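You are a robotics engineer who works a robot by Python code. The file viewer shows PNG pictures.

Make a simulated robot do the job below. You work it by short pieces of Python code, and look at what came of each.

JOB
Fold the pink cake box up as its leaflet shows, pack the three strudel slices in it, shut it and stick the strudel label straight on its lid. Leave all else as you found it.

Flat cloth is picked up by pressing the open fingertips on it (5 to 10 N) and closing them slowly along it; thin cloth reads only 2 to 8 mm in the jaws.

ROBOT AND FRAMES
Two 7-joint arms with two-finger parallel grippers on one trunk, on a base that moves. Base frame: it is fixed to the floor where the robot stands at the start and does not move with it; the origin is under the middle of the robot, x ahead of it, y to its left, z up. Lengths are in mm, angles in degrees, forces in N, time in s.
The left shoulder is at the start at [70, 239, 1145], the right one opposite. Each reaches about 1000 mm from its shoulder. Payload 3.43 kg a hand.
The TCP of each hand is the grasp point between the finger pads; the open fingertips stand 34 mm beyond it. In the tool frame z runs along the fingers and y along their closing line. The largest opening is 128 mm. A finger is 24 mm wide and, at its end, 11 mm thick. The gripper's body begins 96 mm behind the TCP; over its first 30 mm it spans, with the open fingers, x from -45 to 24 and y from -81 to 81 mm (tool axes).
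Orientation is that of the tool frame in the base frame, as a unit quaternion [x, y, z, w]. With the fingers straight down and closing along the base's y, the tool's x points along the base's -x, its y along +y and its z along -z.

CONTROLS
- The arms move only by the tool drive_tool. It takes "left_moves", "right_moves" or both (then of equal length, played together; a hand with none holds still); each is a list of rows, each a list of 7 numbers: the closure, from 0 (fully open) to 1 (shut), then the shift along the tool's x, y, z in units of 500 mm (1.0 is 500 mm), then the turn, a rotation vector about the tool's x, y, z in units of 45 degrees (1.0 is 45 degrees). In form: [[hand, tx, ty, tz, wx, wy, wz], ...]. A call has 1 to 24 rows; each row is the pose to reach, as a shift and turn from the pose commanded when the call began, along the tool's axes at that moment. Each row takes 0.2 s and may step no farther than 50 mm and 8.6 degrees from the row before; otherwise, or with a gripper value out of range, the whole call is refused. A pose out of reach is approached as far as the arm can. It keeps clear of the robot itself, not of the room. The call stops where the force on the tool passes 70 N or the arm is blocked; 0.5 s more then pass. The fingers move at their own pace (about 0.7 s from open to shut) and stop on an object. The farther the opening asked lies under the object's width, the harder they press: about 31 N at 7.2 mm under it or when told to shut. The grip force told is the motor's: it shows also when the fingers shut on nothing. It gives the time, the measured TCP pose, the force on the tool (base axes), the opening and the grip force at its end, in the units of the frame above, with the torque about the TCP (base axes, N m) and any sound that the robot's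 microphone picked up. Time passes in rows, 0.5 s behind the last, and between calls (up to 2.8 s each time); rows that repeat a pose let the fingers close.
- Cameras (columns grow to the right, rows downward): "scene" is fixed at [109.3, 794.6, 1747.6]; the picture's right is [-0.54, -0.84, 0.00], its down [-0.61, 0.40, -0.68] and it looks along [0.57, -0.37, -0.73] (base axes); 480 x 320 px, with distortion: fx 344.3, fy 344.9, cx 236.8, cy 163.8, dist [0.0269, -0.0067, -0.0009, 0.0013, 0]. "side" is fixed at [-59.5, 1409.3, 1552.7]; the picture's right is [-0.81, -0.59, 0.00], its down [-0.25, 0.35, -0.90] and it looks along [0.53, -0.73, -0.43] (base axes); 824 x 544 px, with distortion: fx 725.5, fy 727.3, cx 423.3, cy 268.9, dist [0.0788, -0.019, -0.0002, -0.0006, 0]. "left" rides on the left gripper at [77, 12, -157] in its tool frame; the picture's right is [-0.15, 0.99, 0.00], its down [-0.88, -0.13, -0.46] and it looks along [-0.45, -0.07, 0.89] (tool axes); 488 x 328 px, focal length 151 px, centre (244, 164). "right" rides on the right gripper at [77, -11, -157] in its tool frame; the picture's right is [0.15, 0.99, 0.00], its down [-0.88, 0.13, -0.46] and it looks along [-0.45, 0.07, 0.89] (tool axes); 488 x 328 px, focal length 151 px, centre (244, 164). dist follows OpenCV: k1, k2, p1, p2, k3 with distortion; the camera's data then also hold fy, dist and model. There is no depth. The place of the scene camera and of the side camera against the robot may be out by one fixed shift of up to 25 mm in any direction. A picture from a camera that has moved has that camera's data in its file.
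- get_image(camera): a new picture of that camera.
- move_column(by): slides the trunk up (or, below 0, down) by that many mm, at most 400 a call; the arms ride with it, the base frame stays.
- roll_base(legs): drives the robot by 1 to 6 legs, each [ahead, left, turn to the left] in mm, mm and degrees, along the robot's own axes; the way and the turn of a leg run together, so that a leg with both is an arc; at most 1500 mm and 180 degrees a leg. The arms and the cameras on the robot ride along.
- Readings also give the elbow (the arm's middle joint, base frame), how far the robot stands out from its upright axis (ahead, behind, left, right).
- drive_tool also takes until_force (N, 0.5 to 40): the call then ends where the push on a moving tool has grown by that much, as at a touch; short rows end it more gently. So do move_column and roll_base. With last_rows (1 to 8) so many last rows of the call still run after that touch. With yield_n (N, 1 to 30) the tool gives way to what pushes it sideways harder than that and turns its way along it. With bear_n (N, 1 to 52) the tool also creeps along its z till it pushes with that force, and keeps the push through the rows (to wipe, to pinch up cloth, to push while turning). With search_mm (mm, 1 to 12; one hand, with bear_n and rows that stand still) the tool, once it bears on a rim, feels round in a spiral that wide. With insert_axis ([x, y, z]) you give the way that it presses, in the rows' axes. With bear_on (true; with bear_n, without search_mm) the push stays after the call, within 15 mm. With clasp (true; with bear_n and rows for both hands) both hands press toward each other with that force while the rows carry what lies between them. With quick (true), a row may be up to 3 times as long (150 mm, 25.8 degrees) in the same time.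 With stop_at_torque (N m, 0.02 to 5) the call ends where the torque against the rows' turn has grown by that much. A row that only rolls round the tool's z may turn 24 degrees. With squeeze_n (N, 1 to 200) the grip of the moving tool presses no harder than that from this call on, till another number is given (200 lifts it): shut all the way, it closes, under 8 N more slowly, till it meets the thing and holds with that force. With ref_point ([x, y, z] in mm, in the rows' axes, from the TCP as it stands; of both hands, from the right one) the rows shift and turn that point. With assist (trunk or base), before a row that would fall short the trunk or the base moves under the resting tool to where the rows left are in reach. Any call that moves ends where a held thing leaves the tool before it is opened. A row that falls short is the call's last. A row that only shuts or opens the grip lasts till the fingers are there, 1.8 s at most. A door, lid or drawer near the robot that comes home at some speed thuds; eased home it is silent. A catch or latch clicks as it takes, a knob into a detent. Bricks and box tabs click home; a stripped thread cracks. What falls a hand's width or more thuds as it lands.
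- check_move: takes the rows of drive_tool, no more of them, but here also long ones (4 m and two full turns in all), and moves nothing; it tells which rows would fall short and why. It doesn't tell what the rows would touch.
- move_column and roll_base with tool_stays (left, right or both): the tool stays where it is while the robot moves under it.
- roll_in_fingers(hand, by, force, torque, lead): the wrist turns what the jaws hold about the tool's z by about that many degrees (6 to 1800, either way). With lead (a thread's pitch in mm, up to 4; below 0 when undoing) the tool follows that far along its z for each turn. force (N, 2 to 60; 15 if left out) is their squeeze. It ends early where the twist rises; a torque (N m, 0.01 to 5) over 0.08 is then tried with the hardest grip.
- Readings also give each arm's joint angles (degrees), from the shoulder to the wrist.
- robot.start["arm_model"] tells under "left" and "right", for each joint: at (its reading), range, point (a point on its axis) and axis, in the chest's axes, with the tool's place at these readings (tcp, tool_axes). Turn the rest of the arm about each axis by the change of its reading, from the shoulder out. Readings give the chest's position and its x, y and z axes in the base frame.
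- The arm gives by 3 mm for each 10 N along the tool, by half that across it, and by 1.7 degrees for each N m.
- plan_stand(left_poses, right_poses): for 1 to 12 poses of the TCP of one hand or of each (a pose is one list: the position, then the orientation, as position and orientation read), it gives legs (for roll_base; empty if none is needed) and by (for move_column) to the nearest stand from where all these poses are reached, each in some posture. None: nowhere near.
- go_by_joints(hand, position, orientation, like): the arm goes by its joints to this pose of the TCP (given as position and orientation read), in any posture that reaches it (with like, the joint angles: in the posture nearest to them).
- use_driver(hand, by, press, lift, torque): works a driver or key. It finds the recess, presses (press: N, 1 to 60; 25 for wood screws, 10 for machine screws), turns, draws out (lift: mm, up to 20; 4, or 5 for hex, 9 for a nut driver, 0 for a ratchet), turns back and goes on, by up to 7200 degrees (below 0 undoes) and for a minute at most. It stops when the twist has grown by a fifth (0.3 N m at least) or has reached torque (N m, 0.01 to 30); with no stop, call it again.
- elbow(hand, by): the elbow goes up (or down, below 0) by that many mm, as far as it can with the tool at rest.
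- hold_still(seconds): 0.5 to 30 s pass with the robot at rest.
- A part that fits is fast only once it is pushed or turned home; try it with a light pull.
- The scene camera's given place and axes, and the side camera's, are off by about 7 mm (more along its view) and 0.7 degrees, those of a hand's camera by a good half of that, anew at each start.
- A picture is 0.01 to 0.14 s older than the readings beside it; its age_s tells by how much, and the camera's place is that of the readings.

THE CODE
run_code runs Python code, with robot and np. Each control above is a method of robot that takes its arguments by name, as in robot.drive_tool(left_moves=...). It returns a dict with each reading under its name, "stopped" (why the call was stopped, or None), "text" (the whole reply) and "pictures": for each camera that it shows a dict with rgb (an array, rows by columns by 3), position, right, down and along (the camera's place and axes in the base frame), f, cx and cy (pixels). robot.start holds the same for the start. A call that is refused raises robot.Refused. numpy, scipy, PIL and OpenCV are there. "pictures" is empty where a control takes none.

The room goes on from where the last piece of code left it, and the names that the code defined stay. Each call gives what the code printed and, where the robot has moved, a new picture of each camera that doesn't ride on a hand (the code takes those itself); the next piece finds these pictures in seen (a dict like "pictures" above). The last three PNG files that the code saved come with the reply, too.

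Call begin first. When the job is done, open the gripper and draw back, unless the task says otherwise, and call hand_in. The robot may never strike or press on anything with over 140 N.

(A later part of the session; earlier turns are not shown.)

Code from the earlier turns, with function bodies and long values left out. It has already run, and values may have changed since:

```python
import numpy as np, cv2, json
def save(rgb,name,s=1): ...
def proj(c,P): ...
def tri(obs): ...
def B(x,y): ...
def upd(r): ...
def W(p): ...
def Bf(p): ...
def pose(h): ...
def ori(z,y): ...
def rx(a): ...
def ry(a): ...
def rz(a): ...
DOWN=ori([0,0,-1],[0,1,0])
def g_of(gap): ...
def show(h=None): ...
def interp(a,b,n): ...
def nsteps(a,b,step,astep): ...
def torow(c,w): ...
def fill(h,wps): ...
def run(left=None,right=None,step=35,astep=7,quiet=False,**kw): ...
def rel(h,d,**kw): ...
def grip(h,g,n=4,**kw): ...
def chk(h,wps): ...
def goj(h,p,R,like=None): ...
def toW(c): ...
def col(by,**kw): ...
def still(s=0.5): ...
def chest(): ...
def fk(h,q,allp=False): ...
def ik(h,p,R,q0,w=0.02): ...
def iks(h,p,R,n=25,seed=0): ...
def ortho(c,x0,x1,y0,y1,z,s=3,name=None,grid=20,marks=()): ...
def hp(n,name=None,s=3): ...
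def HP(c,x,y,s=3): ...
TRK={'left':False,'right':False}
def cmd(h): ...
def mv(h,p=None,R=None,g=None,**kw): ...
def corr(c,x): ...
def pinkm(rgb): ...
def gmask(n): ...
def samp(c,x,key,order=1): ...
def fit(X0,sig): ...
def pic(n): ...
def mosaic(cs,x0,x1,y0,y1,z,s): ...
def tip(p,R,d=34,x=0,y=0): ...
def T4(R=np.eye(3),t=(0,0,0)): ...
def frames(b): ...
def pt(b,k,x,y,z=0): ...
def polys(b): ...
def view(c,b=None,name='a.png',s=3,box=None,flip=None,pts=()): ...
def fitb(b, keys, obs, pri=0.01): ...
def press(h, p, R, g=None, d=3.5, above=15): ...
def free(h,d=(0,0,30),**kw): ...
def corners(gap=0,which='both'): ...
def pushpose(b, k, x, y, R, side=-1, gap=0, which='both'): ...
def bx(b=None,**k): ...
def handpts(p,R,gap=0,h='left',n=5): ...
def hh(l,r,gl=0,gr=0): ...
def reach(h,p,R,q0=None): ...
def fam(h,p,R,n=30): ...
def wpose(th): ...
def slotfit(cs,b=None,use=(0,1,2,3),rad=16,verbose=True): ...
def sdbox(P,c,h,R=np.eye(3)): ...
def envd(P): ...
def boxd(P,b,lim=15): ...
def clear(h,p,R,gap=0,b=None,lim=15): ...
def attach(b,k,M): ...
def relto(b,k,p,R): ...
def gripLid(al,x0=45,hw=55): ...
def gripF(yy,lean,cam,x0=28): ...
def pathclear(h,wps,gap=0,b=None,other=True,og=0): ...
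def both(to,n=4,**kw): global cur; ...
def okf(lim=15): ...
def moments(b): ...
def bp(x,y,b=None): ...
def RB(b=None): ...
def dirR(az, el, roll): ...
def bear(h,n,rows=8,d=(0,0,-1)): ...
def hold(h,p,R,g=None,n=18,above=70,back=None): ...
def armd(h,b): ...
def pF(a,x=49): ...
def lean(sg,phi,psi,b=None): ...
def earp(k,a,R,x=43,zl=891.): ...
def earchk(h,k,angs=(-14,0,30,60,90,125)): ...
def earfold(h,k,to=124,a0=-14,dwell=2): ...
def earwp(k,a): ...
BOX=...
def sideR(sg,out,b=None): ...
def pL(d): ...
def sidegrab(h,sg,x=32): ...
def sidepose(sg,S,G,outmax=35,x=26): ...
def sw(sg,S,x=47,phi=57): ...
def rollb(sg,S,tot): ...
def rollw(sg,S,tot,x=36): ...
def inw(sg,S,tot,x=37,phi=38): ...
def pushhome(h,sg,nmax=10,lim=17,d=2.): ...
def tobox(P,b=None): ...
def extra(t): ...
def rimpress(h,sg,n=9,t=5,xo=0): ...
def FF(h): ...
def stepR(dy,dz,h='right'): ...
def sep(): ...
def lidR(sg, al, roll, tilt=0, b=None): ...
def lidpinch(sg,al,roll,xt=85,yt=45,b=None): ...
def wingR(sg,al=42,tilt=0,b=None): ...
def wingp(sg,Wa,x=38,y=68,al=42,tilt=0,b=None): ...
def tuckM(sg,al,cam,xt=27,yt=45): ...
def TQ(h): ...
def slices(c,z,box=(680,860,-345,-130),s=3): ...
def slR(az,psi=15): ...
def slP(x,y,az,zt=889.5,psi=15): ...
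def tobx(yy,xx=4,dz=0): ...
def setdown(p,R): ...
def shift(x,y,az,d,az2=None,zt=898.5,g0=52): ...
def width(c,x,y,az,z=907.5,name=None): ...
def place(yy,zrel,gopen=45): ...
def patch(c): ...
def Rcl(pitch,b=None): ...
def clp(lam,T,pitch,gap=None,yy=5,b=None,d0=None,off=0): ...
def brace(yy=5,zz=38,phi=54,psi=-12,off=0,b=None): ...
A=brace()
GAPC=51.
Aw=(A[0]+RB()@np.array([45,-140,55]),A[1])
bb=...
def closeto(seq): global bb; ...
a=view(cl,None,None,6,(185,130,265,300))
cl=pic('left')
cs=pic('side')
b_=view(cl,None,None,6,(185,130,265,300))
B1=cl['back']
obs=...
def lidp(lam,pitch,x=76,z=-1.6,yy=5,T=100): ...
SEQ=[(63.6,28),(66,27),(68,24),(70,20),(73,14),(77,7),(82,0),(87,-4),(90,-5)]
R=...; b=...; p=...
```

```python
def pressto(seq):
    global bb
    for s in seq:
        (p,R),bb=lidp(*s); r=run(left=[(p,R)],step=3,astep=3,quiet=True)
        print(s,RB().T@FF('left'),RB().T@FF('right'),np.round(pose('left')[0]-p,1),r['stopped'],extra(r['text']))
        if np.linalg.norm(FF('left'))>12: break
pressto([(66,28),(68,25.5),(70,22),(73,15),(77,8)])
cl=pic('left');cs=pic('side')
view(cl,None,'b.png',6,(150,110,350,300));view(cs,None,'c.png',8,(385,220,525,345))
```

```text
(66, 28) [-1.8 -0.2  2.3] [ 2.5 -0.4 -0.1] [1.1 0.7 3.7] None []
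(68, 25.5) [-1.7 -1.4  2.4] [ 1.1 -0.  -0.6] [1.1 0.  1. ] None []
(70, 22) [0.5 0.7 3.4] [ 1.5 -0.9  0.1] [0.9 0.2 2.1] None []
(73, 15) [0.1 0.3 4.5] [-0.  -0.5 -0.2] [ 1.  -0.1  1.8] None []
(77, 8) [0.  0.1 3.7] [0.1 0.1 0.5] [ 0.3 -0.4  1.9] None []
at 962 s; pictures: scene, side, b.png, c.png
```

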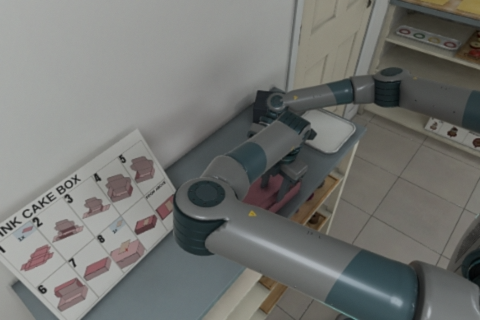

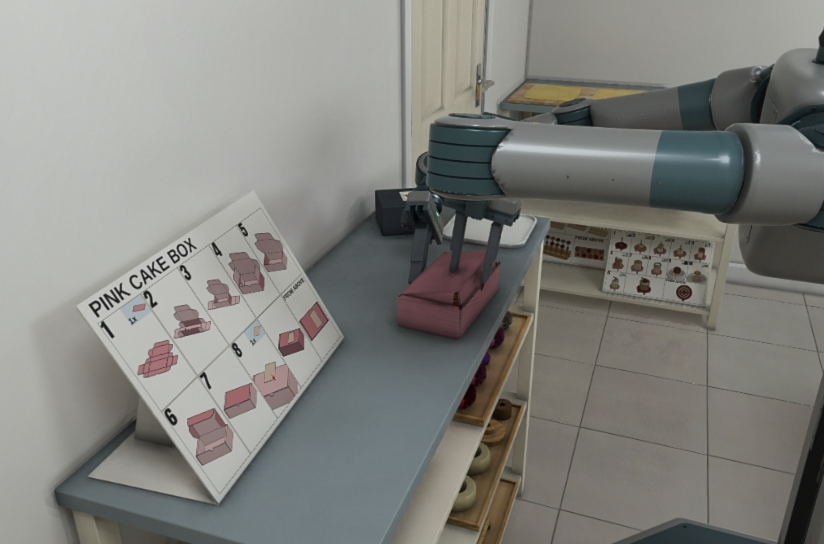

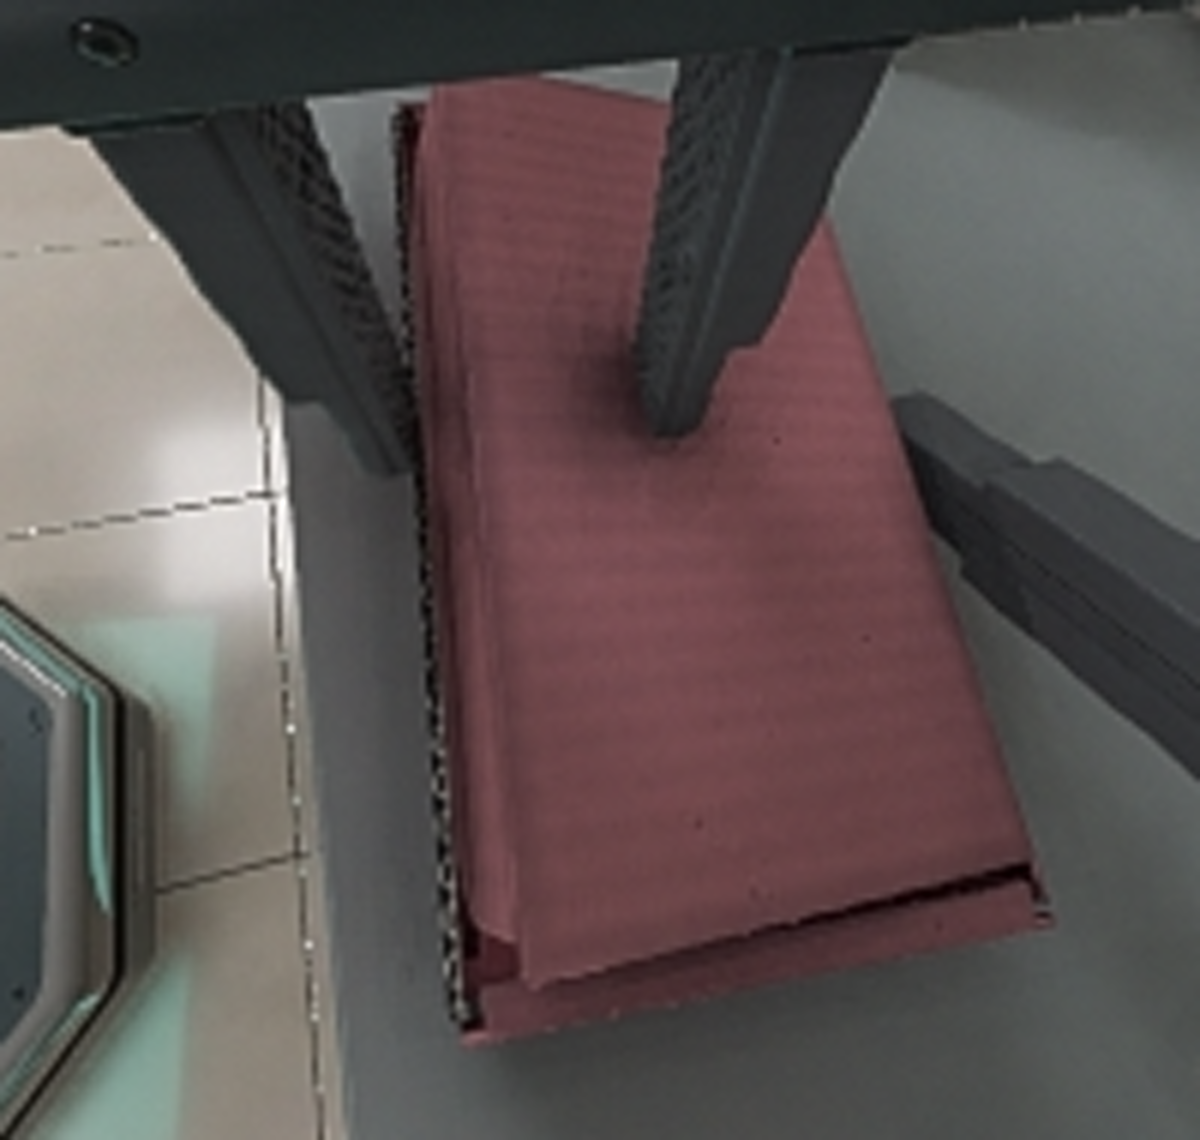

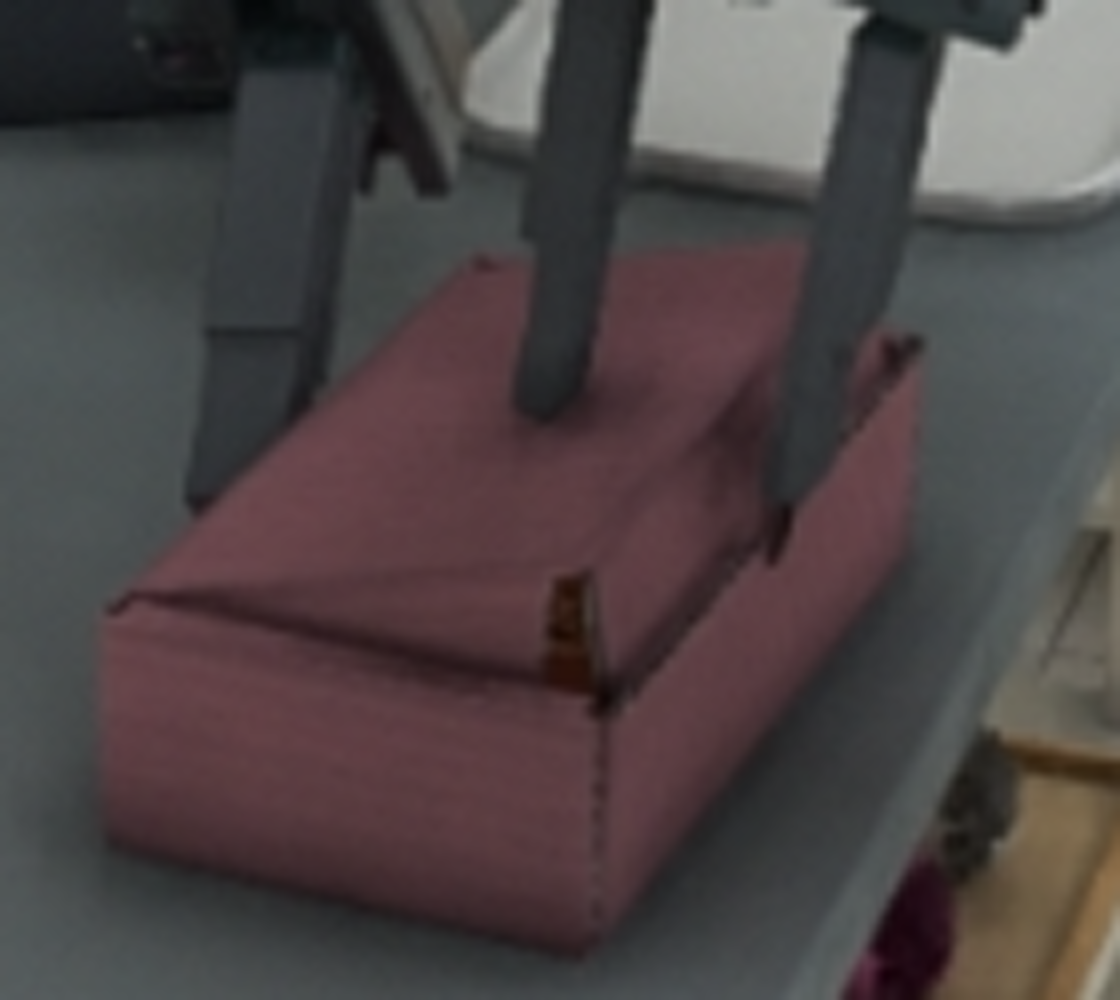

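```python
mv('right',cmd('right')[0]+RB()[:,0]*15,step=4); TRK['right']=False; run(right=[(A[0]+RB()@np.array([25,-40,15]),A[1]),Aw],step=20)
pressto([(81,1),(85,-3),(88,-5)])
for lam in (89.5,91,92,93,94,95):
    (p,R),bb=lidp(lam,-5); r=run(left=[(p,R)]*3,step=3,quiet=True); print(lam,RB().T@FF('left'),np.round(pose('left')[0]-p,1),'tip z',round(tobox(pose('left')[0]+R@np.array([0,-GAPC/2-11,34]))[2],1),extra(r['text']))
    if FF('left')[2]>6.5: break
for i in range(3): r=still(2); print(FF('left'),extra(r['text']))
cl=pic('left');cs=pic('side');cr=pic('right')
view(cr,None,'a.png',6,(110,160,310,328));view(cl,None,'b.png',6,(150,110,350,300));view(cs,None,'c.png',8,(385,220,525,345))
```

```text
(81, 1) [ 0.6 -0.   2. ] [ 0.2 -0.5  0.1] [ 0.5 -0.2  1.3] None []
(85, -3) [-0.2  1.1  2.9] [ 0.7  0.1 -0.9] [ 0.7 -1.9  2. ] None []
(88, -5) [-0.9 -0.9  0.6] [-0.   1.2 -1. ] [0.3 0.1 2.1] None []
89.5 [-1.6 -0.4  2.3] [ 1.5 -2.3  1.2] tip z 61.9 []
91 [-0.6 -2.3  1.7] [ 0.  -1.   1.7] tip z 60.5 []
92 [-2.2 -0.3  2.6] [-0.1 -0.4  1.6] tip z 59.0 []
93 [-1.7 -0.   3.1] [ 1.3 -0.3  0.9] tip z 57.0 []
94 [-3.4 -0.   5.6] [ 1.2 -0.3  1.7] tip z 56.5 []
95 [-1.5 -0.7  5.7] [ 1.3 -0.7  4.2] tip z 57.7 []
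[-1.4 -1.5  6.4] []
[-1.6  0.6  6.4] []
[-1.7 -1.1  7.3] []
at 979 s; pictures: scene, side, a.png, b.png, c.png
```

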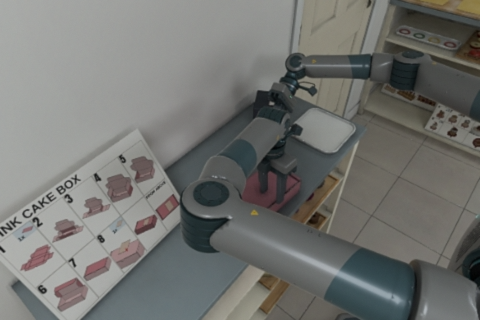

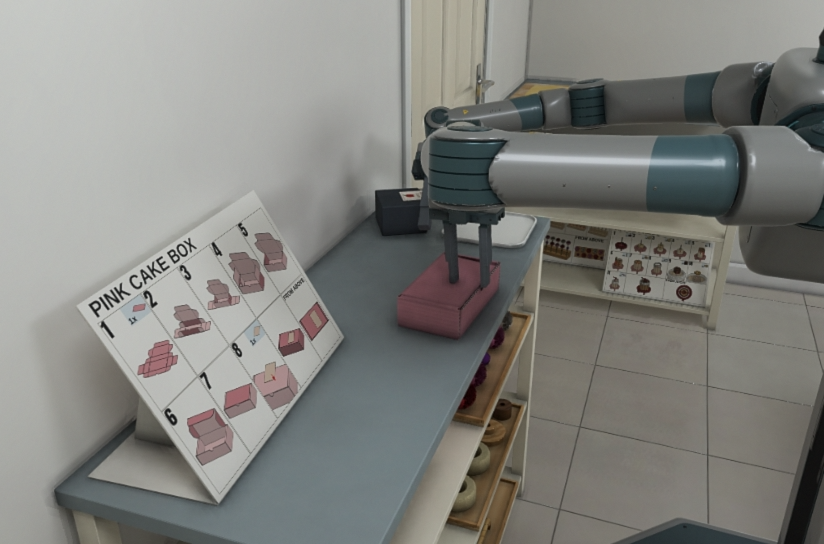

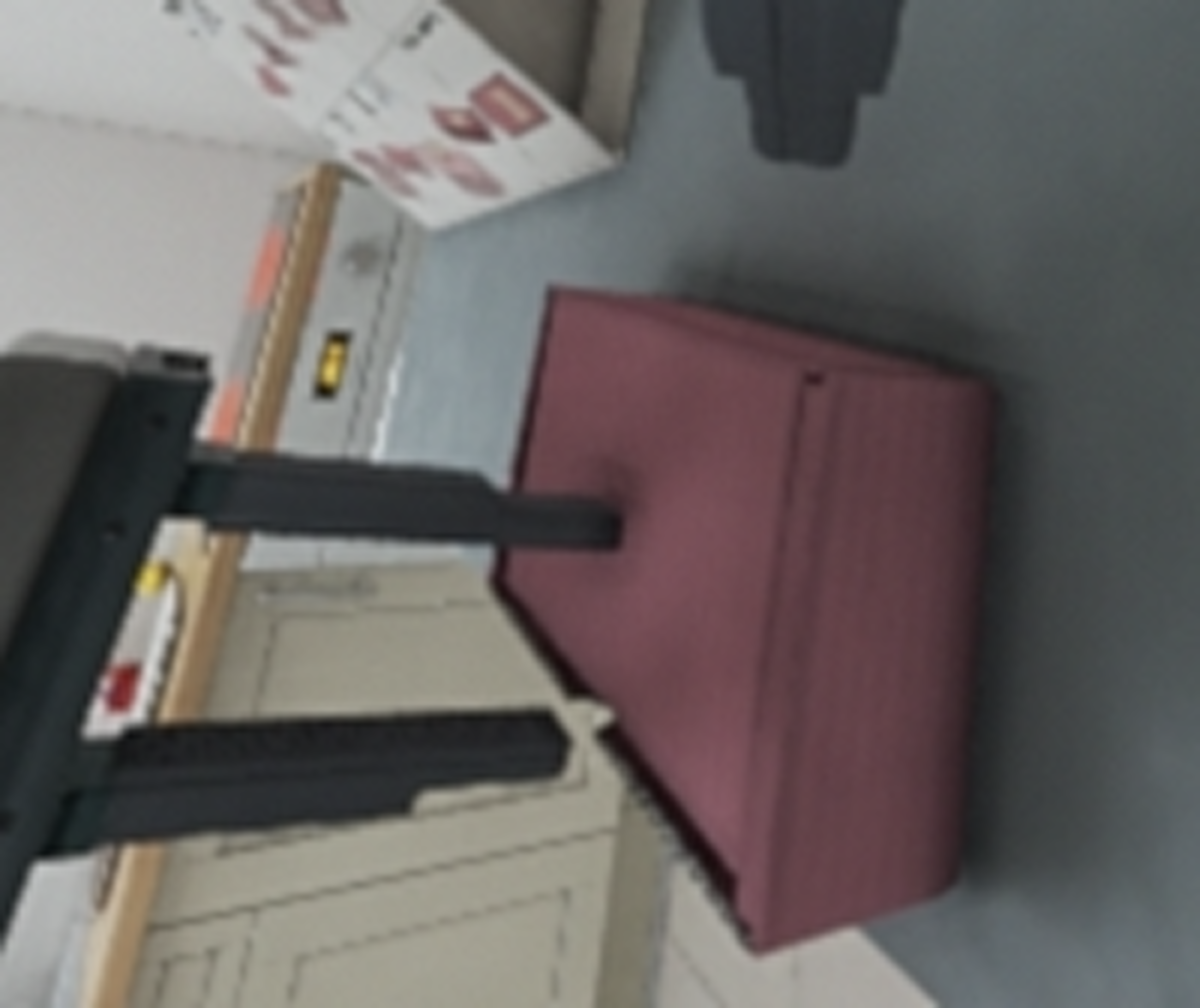

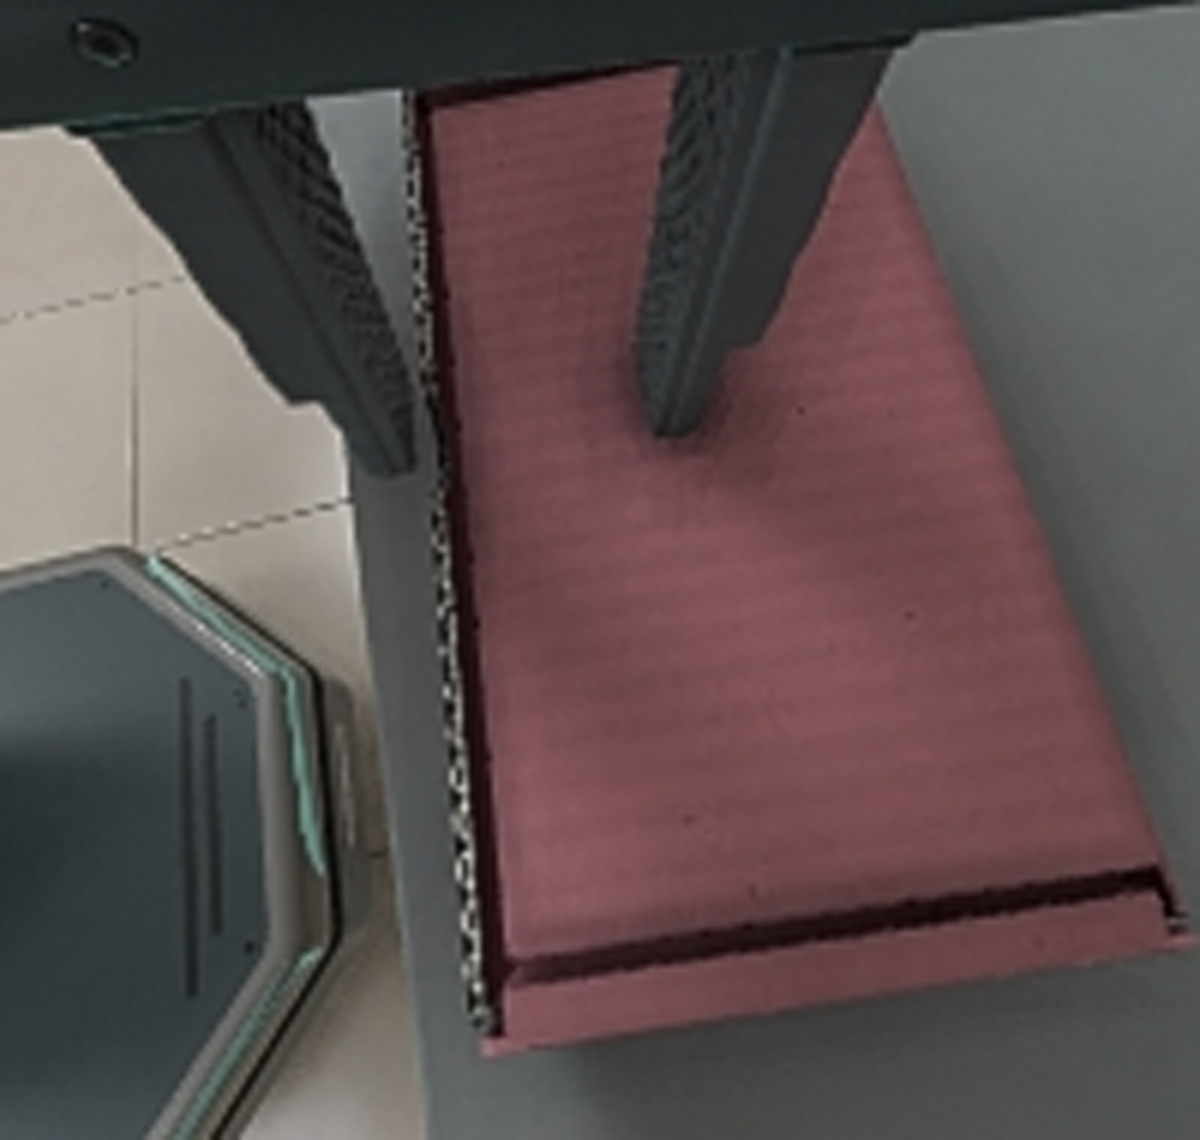

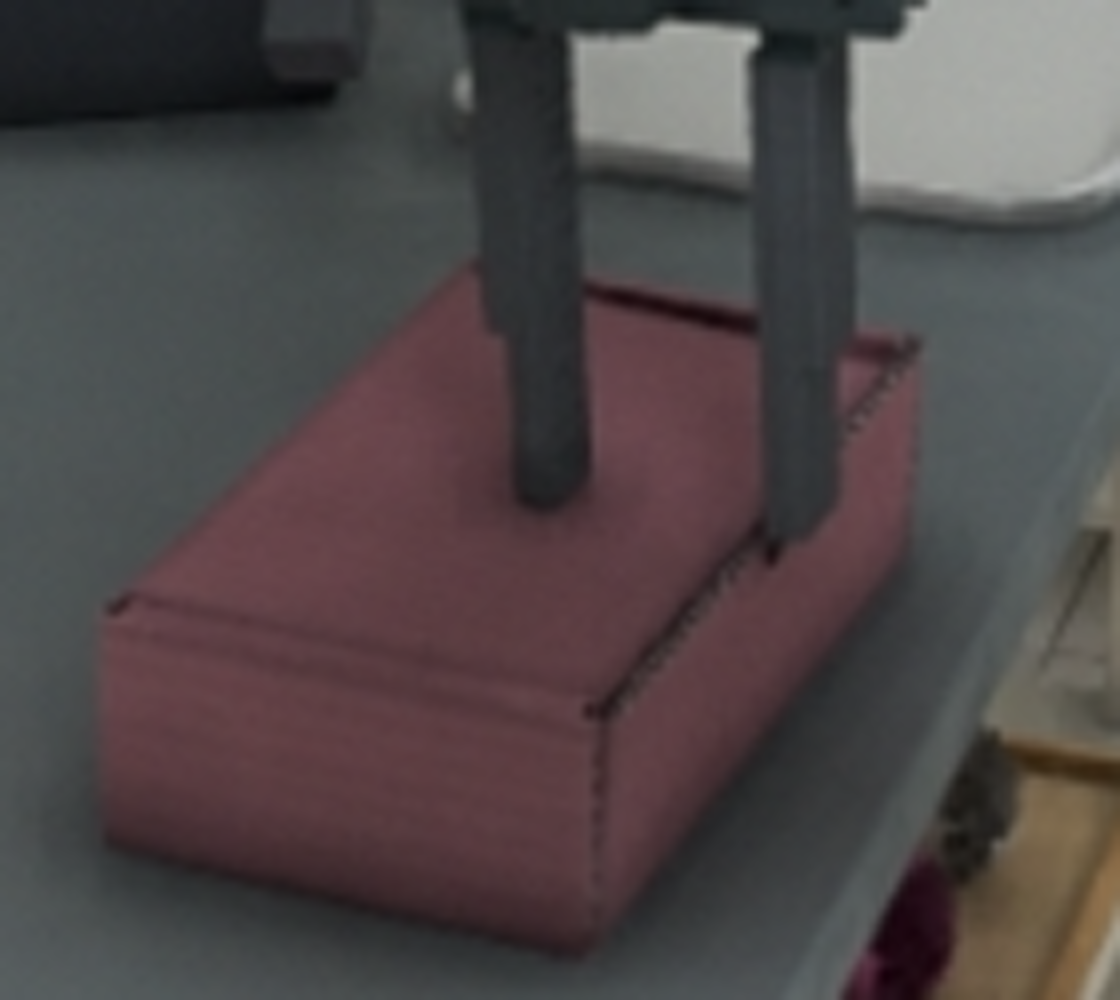

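```python
for i in range(6):
    r=run(left=[(cmd('left')[0]+[0,0,2],None)]*2,quiet=True); print(round(pose('left')[0][2],1),FF('left'),extra(r['text']))
rel('left',[0,0,40],step=8); still(1)
c1=pic('right'); s1=pic('side'); still(10); c2=pic('right'); s2=pic('side')
save(np.hstack([view(c1,None,None,5,(170,190,300,328)),view(c2,None,None,5,(170,190,300,328))]),'a.png')
save(np.hstack([view(s1,None,None,6,(390,240,510,345)),view(s2,None,None,6,(390,240,510,345))]),'b.png')
BOX.update(LID=91.,T=89.); cl=pic('left'); view(cl,BOX,'c.png',6,(150,110,350,300));
```

```text
976.6 [-0.4 -0.5  3.5] []
976.5 [-1.2 -0.8  1. ] []
978.2 [ 0.2 -0.2  0.2] []
980.3 [-0.3  0.3 -0.4] []
982.7 [-0.4 -0.8  0.5] []
982.2 [-0.4 -0.4  0.6] []
at 995 s; pictures: scene, side, a.png, b.png, c.png
```

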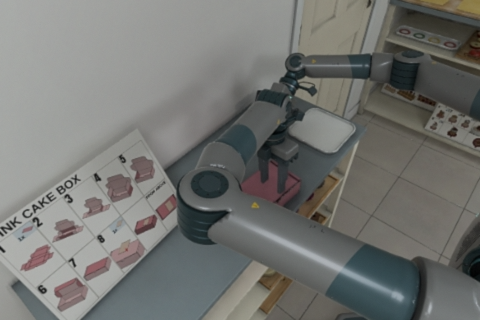

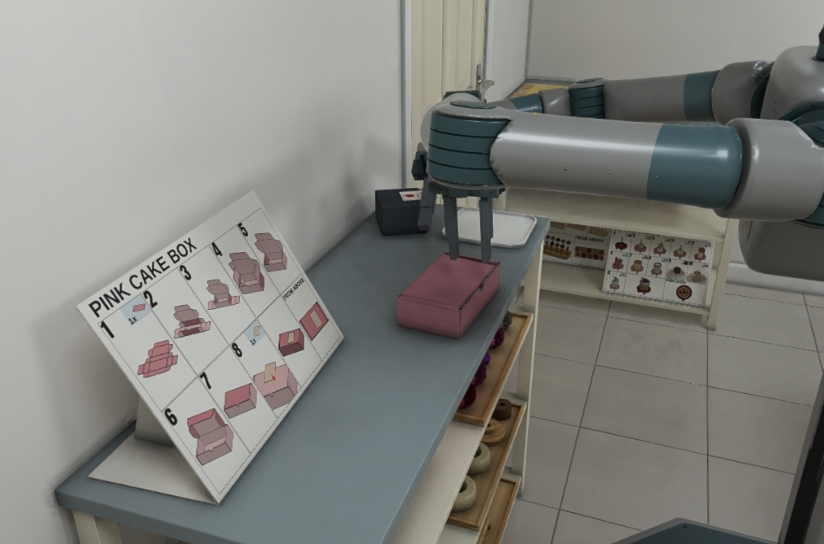

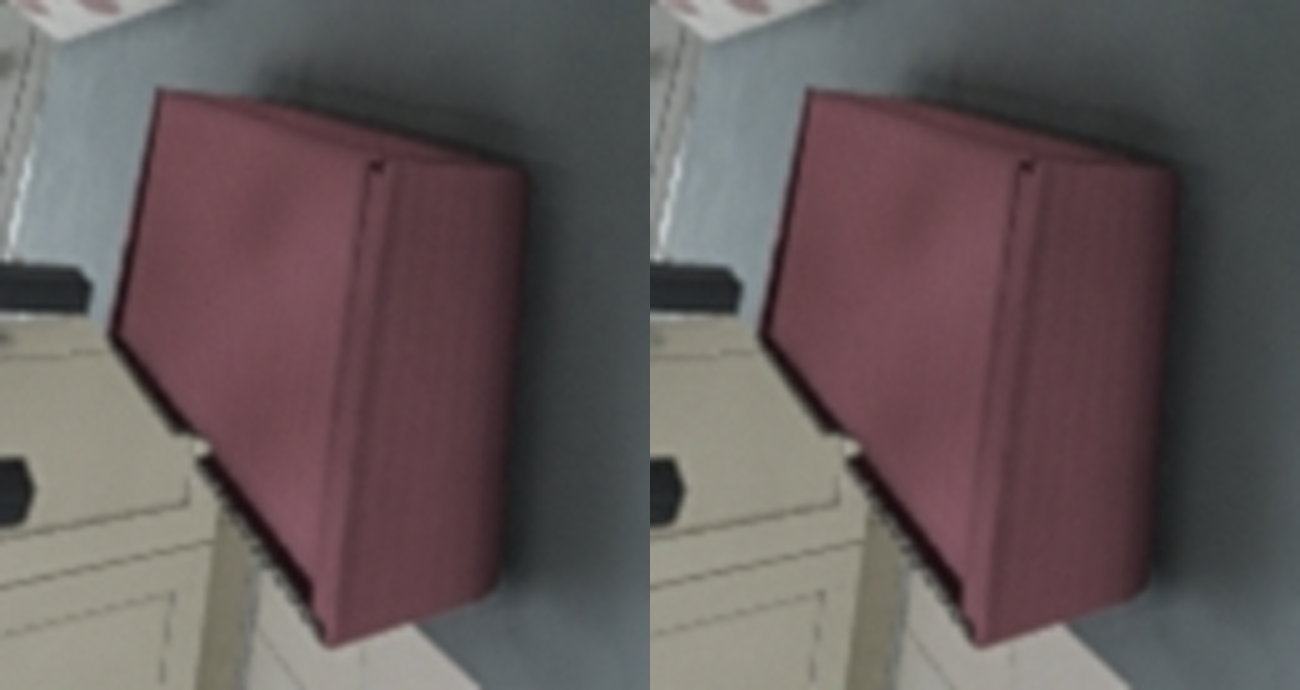

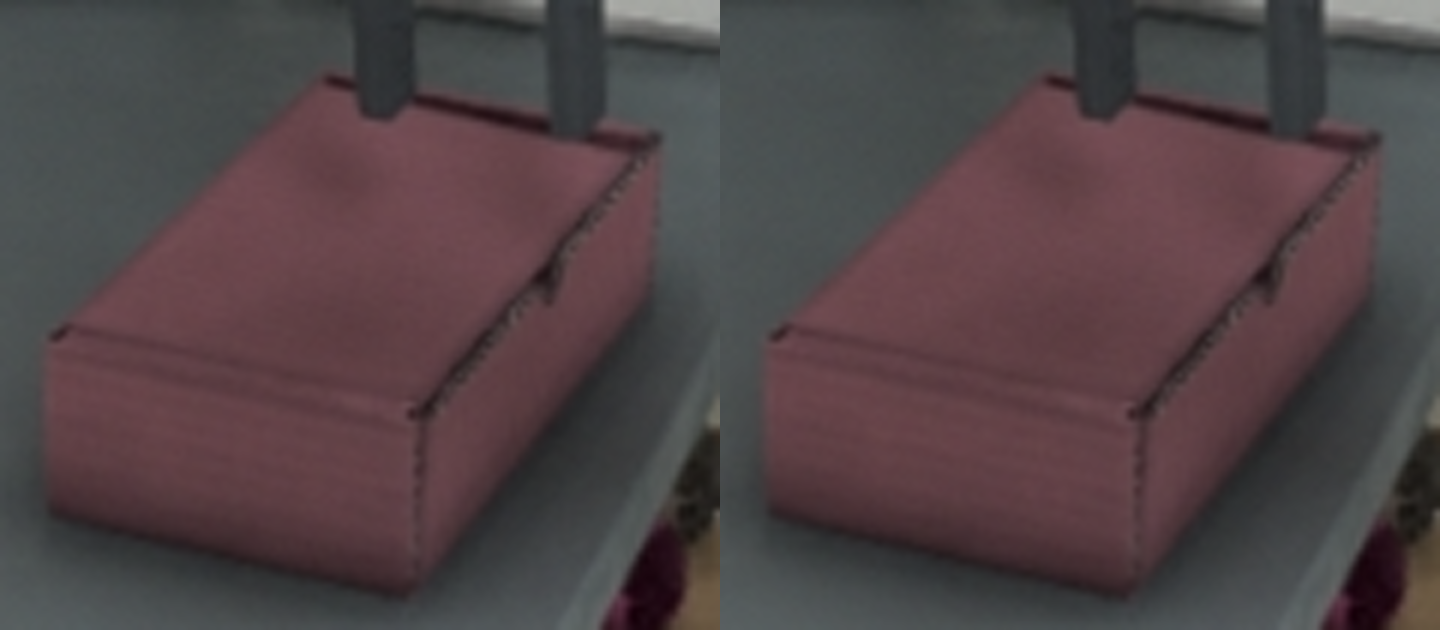

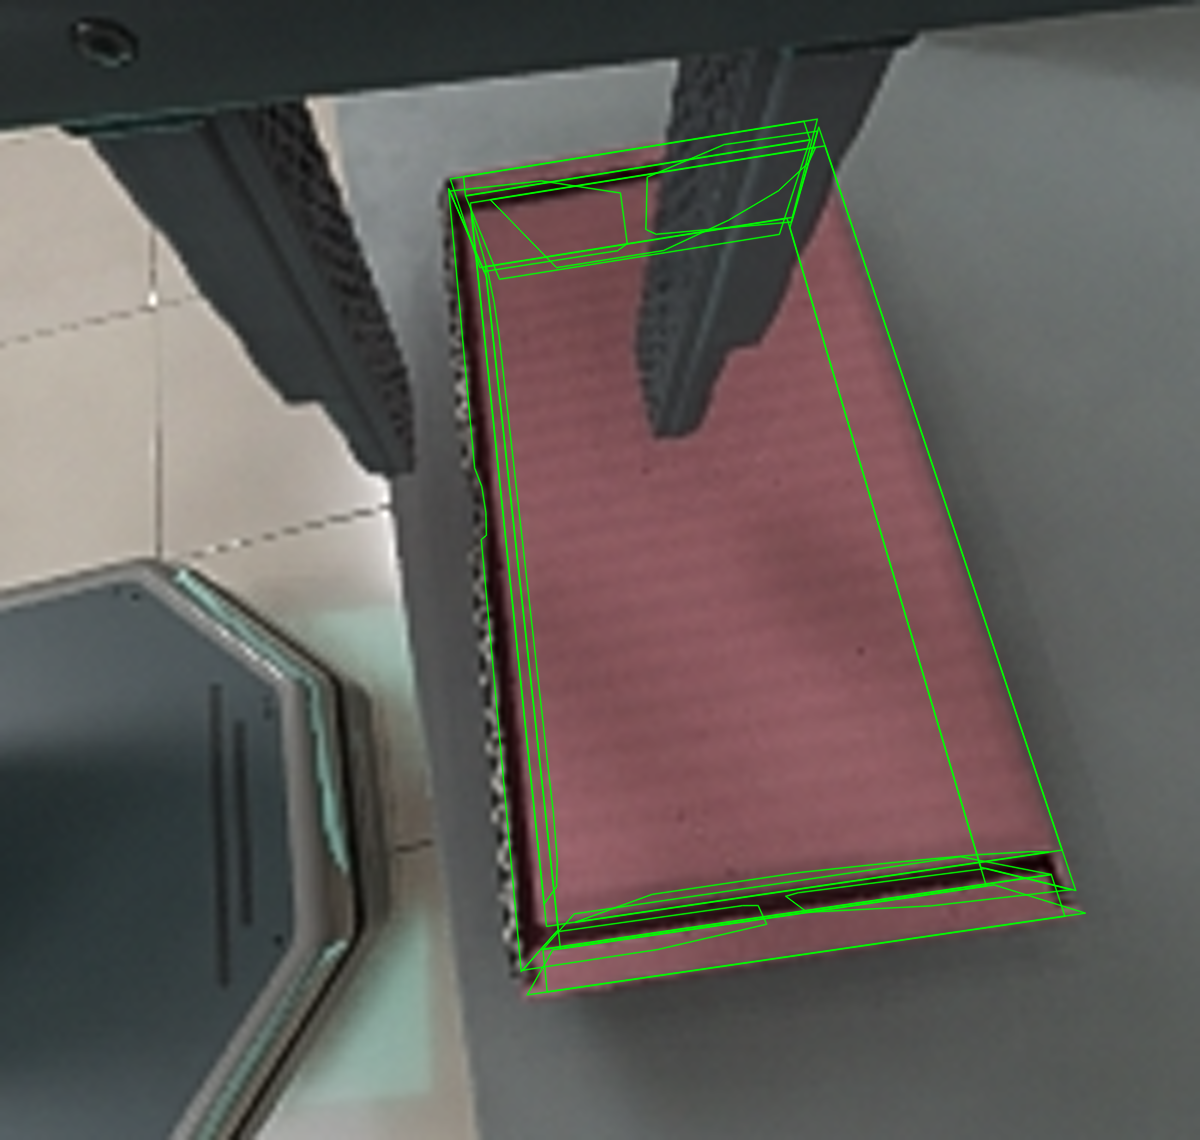

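```python
TRK['left']=TRK['right']=False
nL=np.array([-np.cos(np.radians(28.5)),0,np.sin(np.radians(28.5))]); uL=np.array([np.sin(np.radians(28.5)),0,np.cos(np.radians(28.5))])
cen=np.array([893,410,950.])
Rv=rz(-10)@ry(-42)@DOWN; pv=np.array([815,425,985.])
wl=[(np.array([690,300,1060.]),rz(40)@DOWN,g_of(120)),(np.array([760,425,1030.]),Rv),(pv,Rv)]
pathclear('left',wl,120,BOX); chk('left',wl)
```

```text
env {'leaf': 34} box {} hands 152
every row is in reach
at 995 s; pictures: scene, side
```

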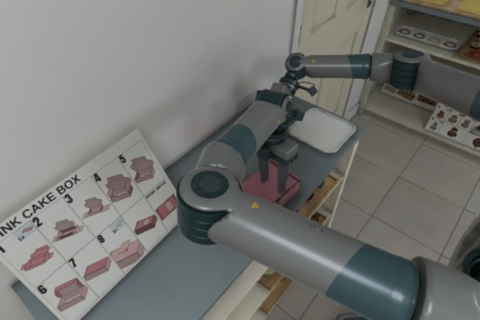

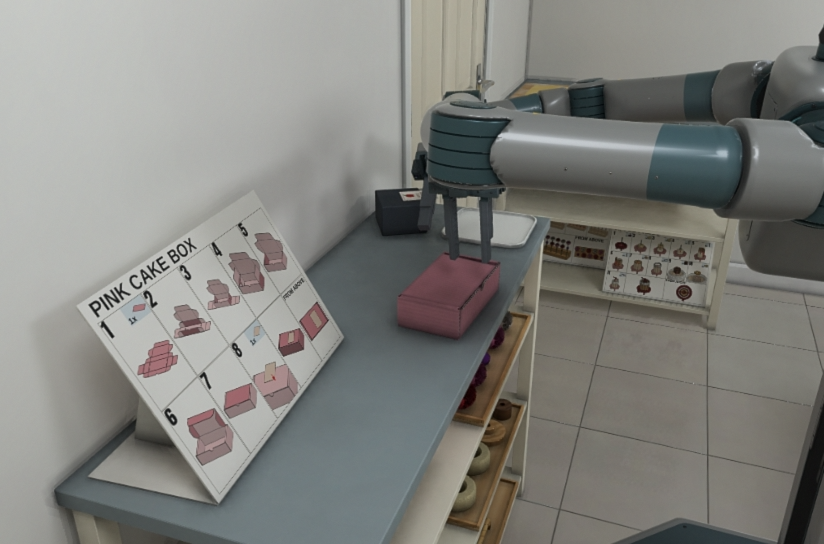

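```python
run(left=wl); still(.5)
cs=[pic('left') for i in range(6)]; cl=dict(cs[0]); cl['rgb']=np.mean([c['rgb'] for c in cs],0).astype(np.uint8)
view(cl,None,'a.png'); view(cl,None,'b.png',10,(170,130,300,220)); show('left')
```

```text
left p [815.4 424.1 981.8] z [0.66, -0.12, -0.75] y [0.18, 0.98, -0.0] F [-0.4  0.3  0. ] gap 119.8 gf 0.0
at 1001 s; pictures: scene, side, a.png, b.png
```

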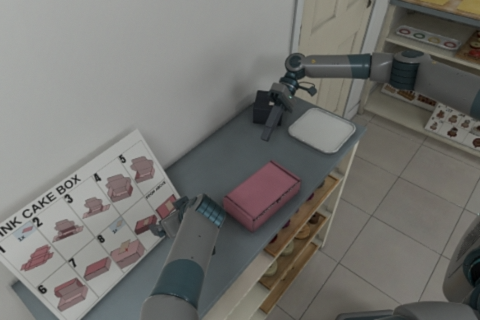

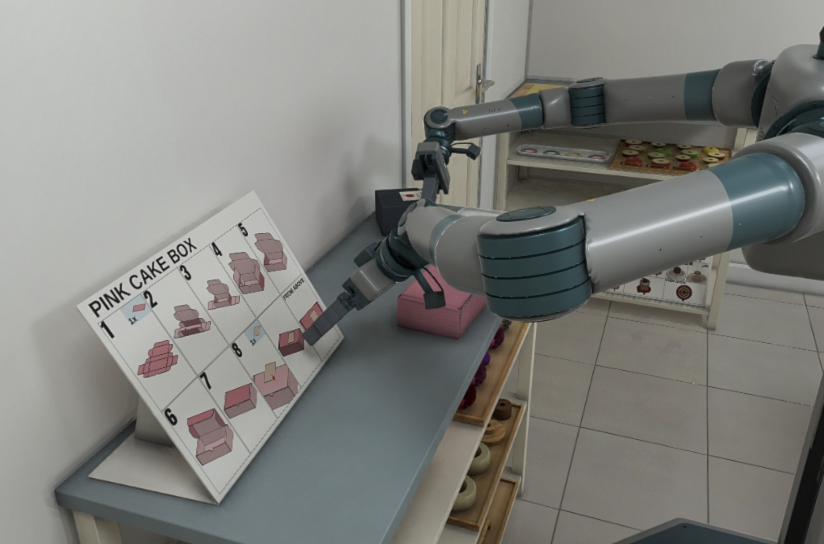

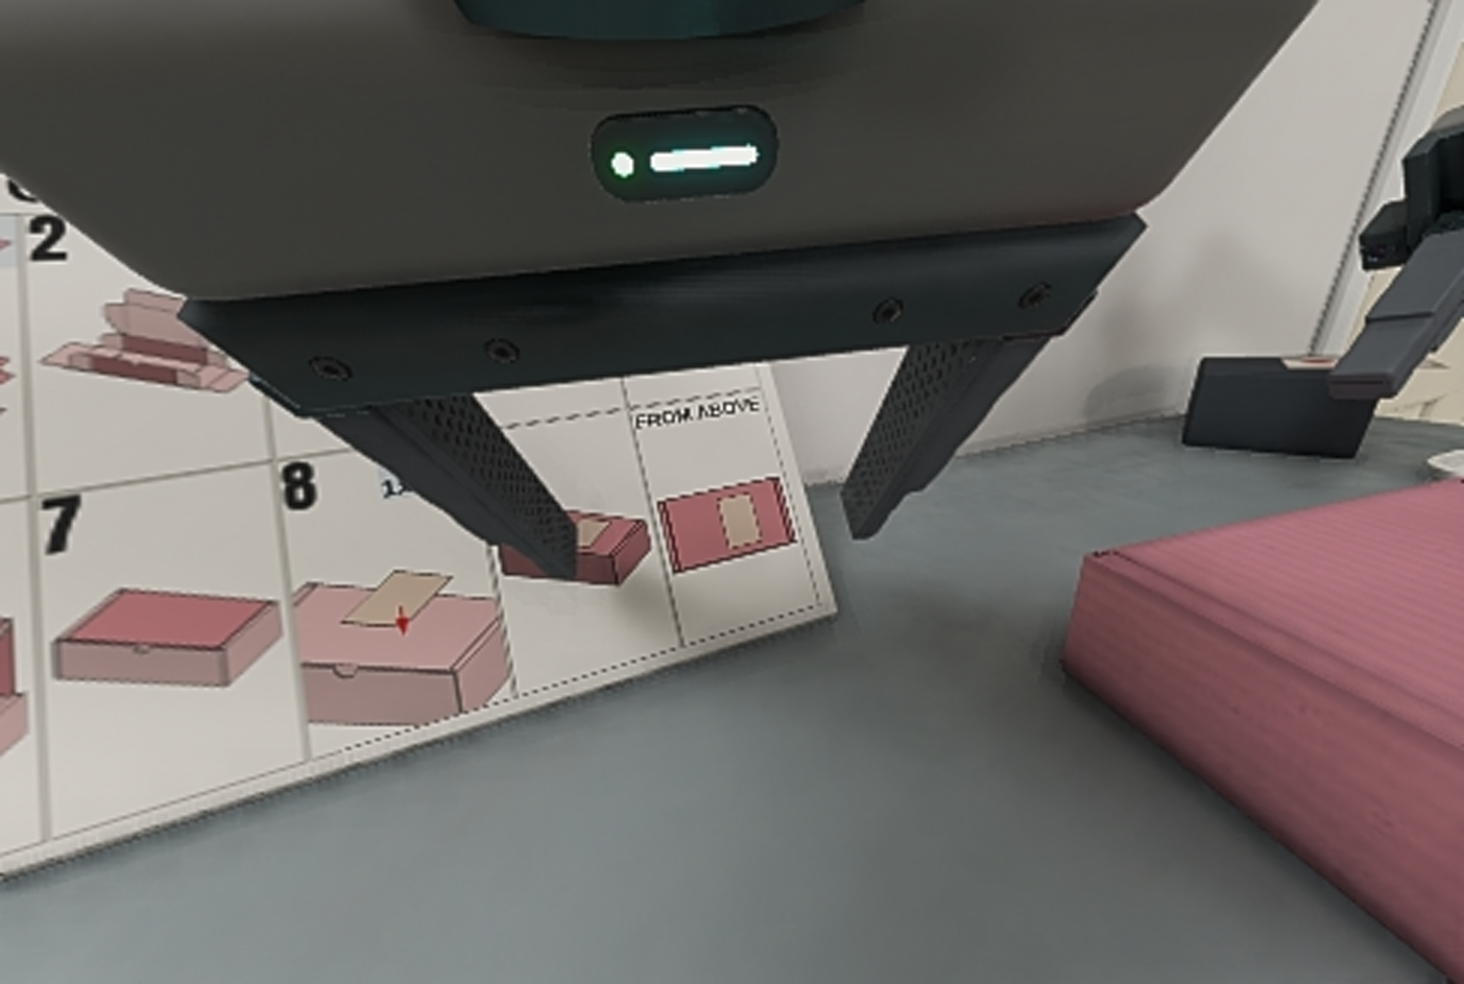

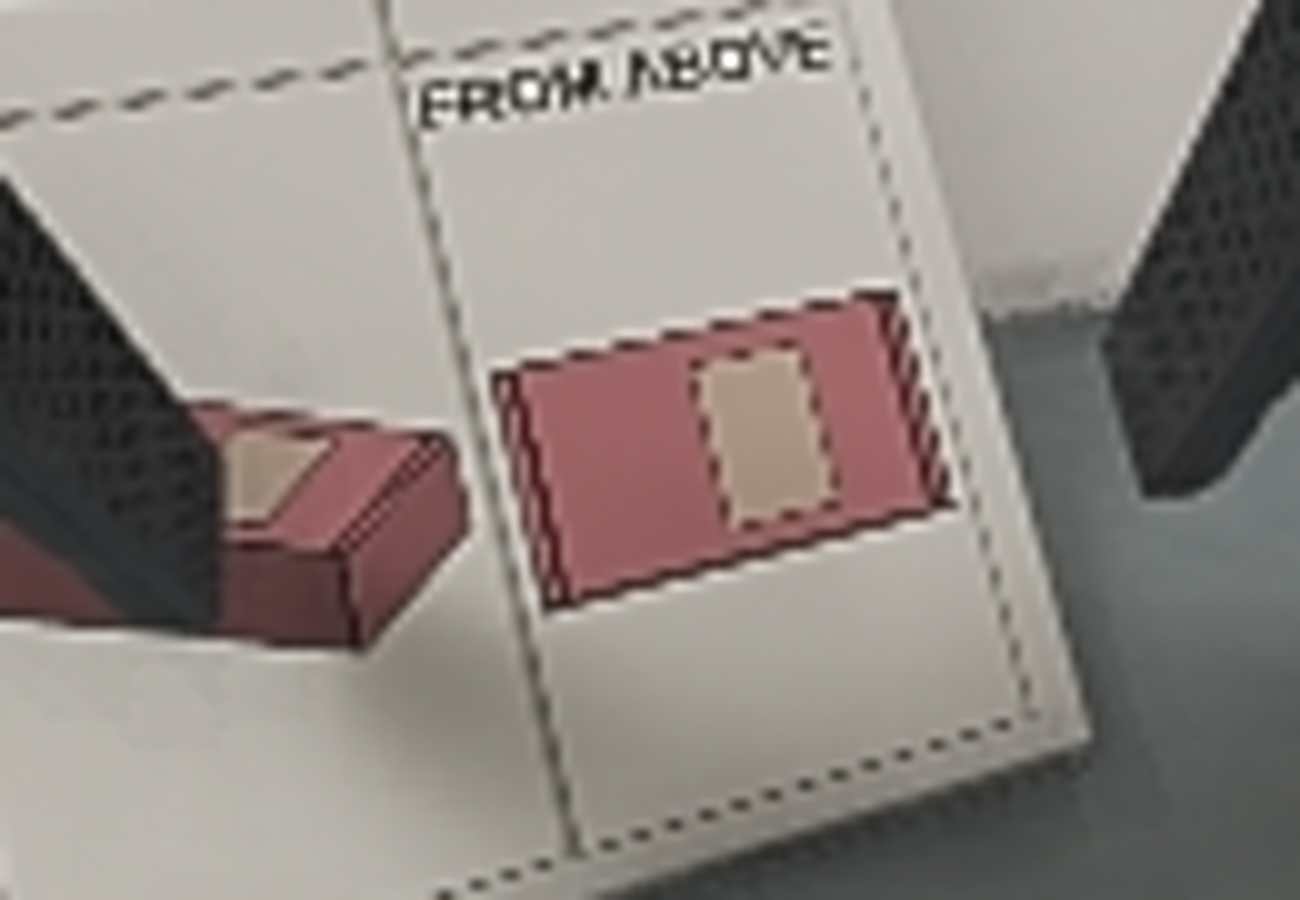

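```python
cleaf=cl
im=view(cl,None,None,10,(170,130,300,220))
src=np.float32([(492,372),(895,290),(952,503),(548,611)]); s=4; Wb,Db=222.,121.
dst=np.float32([(0,0),(Wb,0),(Wb,Db),(0,Db)])*s+20*s
Hm=cv2.getPerspectiveTransform(src,dst); wp=cv2.warpPerspective(im,Hm,(int((Wb+40)*s),int((Db+40)*s)),flags=cv2.INTER_CUBIC); save(wp,'a.png')
g=wp[...,1].astype(float)
row=g[(20+35)*s:(20+90)*s].mean(0); colm=g[:,(20+112)*s:(20+150)*s].mean(1)
from scipy.signal import find_peaks
r2=wp[...,0].astype(float); rowr=r2[(20+35)*s:(20+90)*s].mean(0); colr=r2[:,(20+112)*s:(20+150)*s].mean(1)
print('x lines',find_peaks(-rowr,prominence=8)[0]/s-20,'y lines',find_peaks(-colr,prominence=8)[0]/s-20)
```

```text
x lines [-13.    0.2   9.8  97.  112.8 113.8 161.2 211.  220.5 234.8] y lines [  0.8  15.8  90.  106.5 120. ]
at 1001 s; pictures: a.png
```

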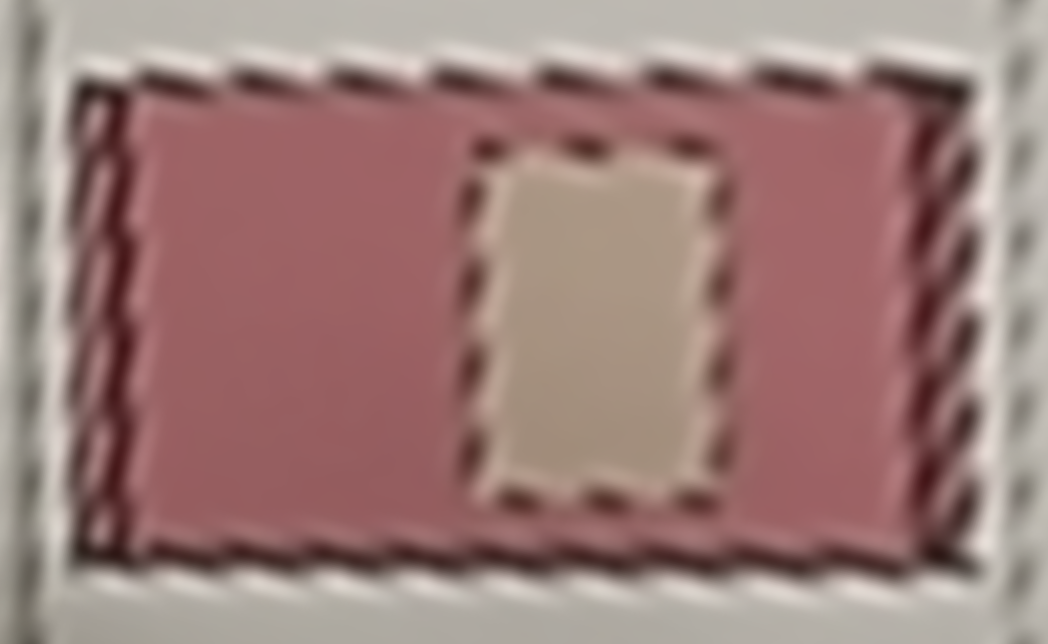

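```python
run(left=[(np.array([740,425,1040.]),Rv),(np.array([700,380,1080.]),ry(-15)@DOWN)])
Rd=rz(31)@ry(-35)@DOWN; lab=np.array([876,-226.5,960.]); 
pd=lab+rz(31)@np.array([-45,0,45])
wr=[(np.array([790,-60,1060.]),lean(-1,25,5),g_of(110)),(pd+[-40,0,40],Rd),(pd,Rd)]
pathclear('right',wr,110,BOX); chk('right',wr); run(right=wr); still(.5)
d1=pic('right'); view(d1,None,'a.png',7,(150,110,340,250)); show('right')
Rd2=rz(-25)@ry(-45)@DOWN; pd2=np.array([880,-215,960.])+rz(-25)@np.array([-75,0,20])
wr=[(pd+[-25,10,25],Rd),(pd2,Rd2)]; pathclear('right',wr,110,BOX); chk('right',wr)
```

```text
env {'disp': 38} box {} hands 301
right hand would fall short: row 2, 3 (row 2: joint 7 at its end (1 is at the shoulder); short by 21.0 mm and 5.0 degrees; another posture of the arm reaches the last pose; with assist the robot looks for a place from which the rows are in reach)
>> right hand out of reach, approached as far as the arm can: row 12 (row 12: joint 7 at its end (1 is at the shoulder); short by 17.0 mm and 5.0 degrees)
short right 59.8
right p [ 796.  -232.3 1044.7] z [0.46, 0.29, -0.84] y [-0.47, 0.88, 0.05] F [ 0.3 -0.4  0.4] gap 110.4 gf 0.1
env {'disp': 14, 'tray': 36} box {} hands 339
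right hand would fall short: row 1 (row 1: joint 7 at its end (1 is at the shoulder); short by 21.0 mm and 4.0 degrees; another posture of the arm reaches the last pose; with assist the robot looks for a place from which the rows are in reach)
at 1006 s; pictures: scene, side, a.png
```

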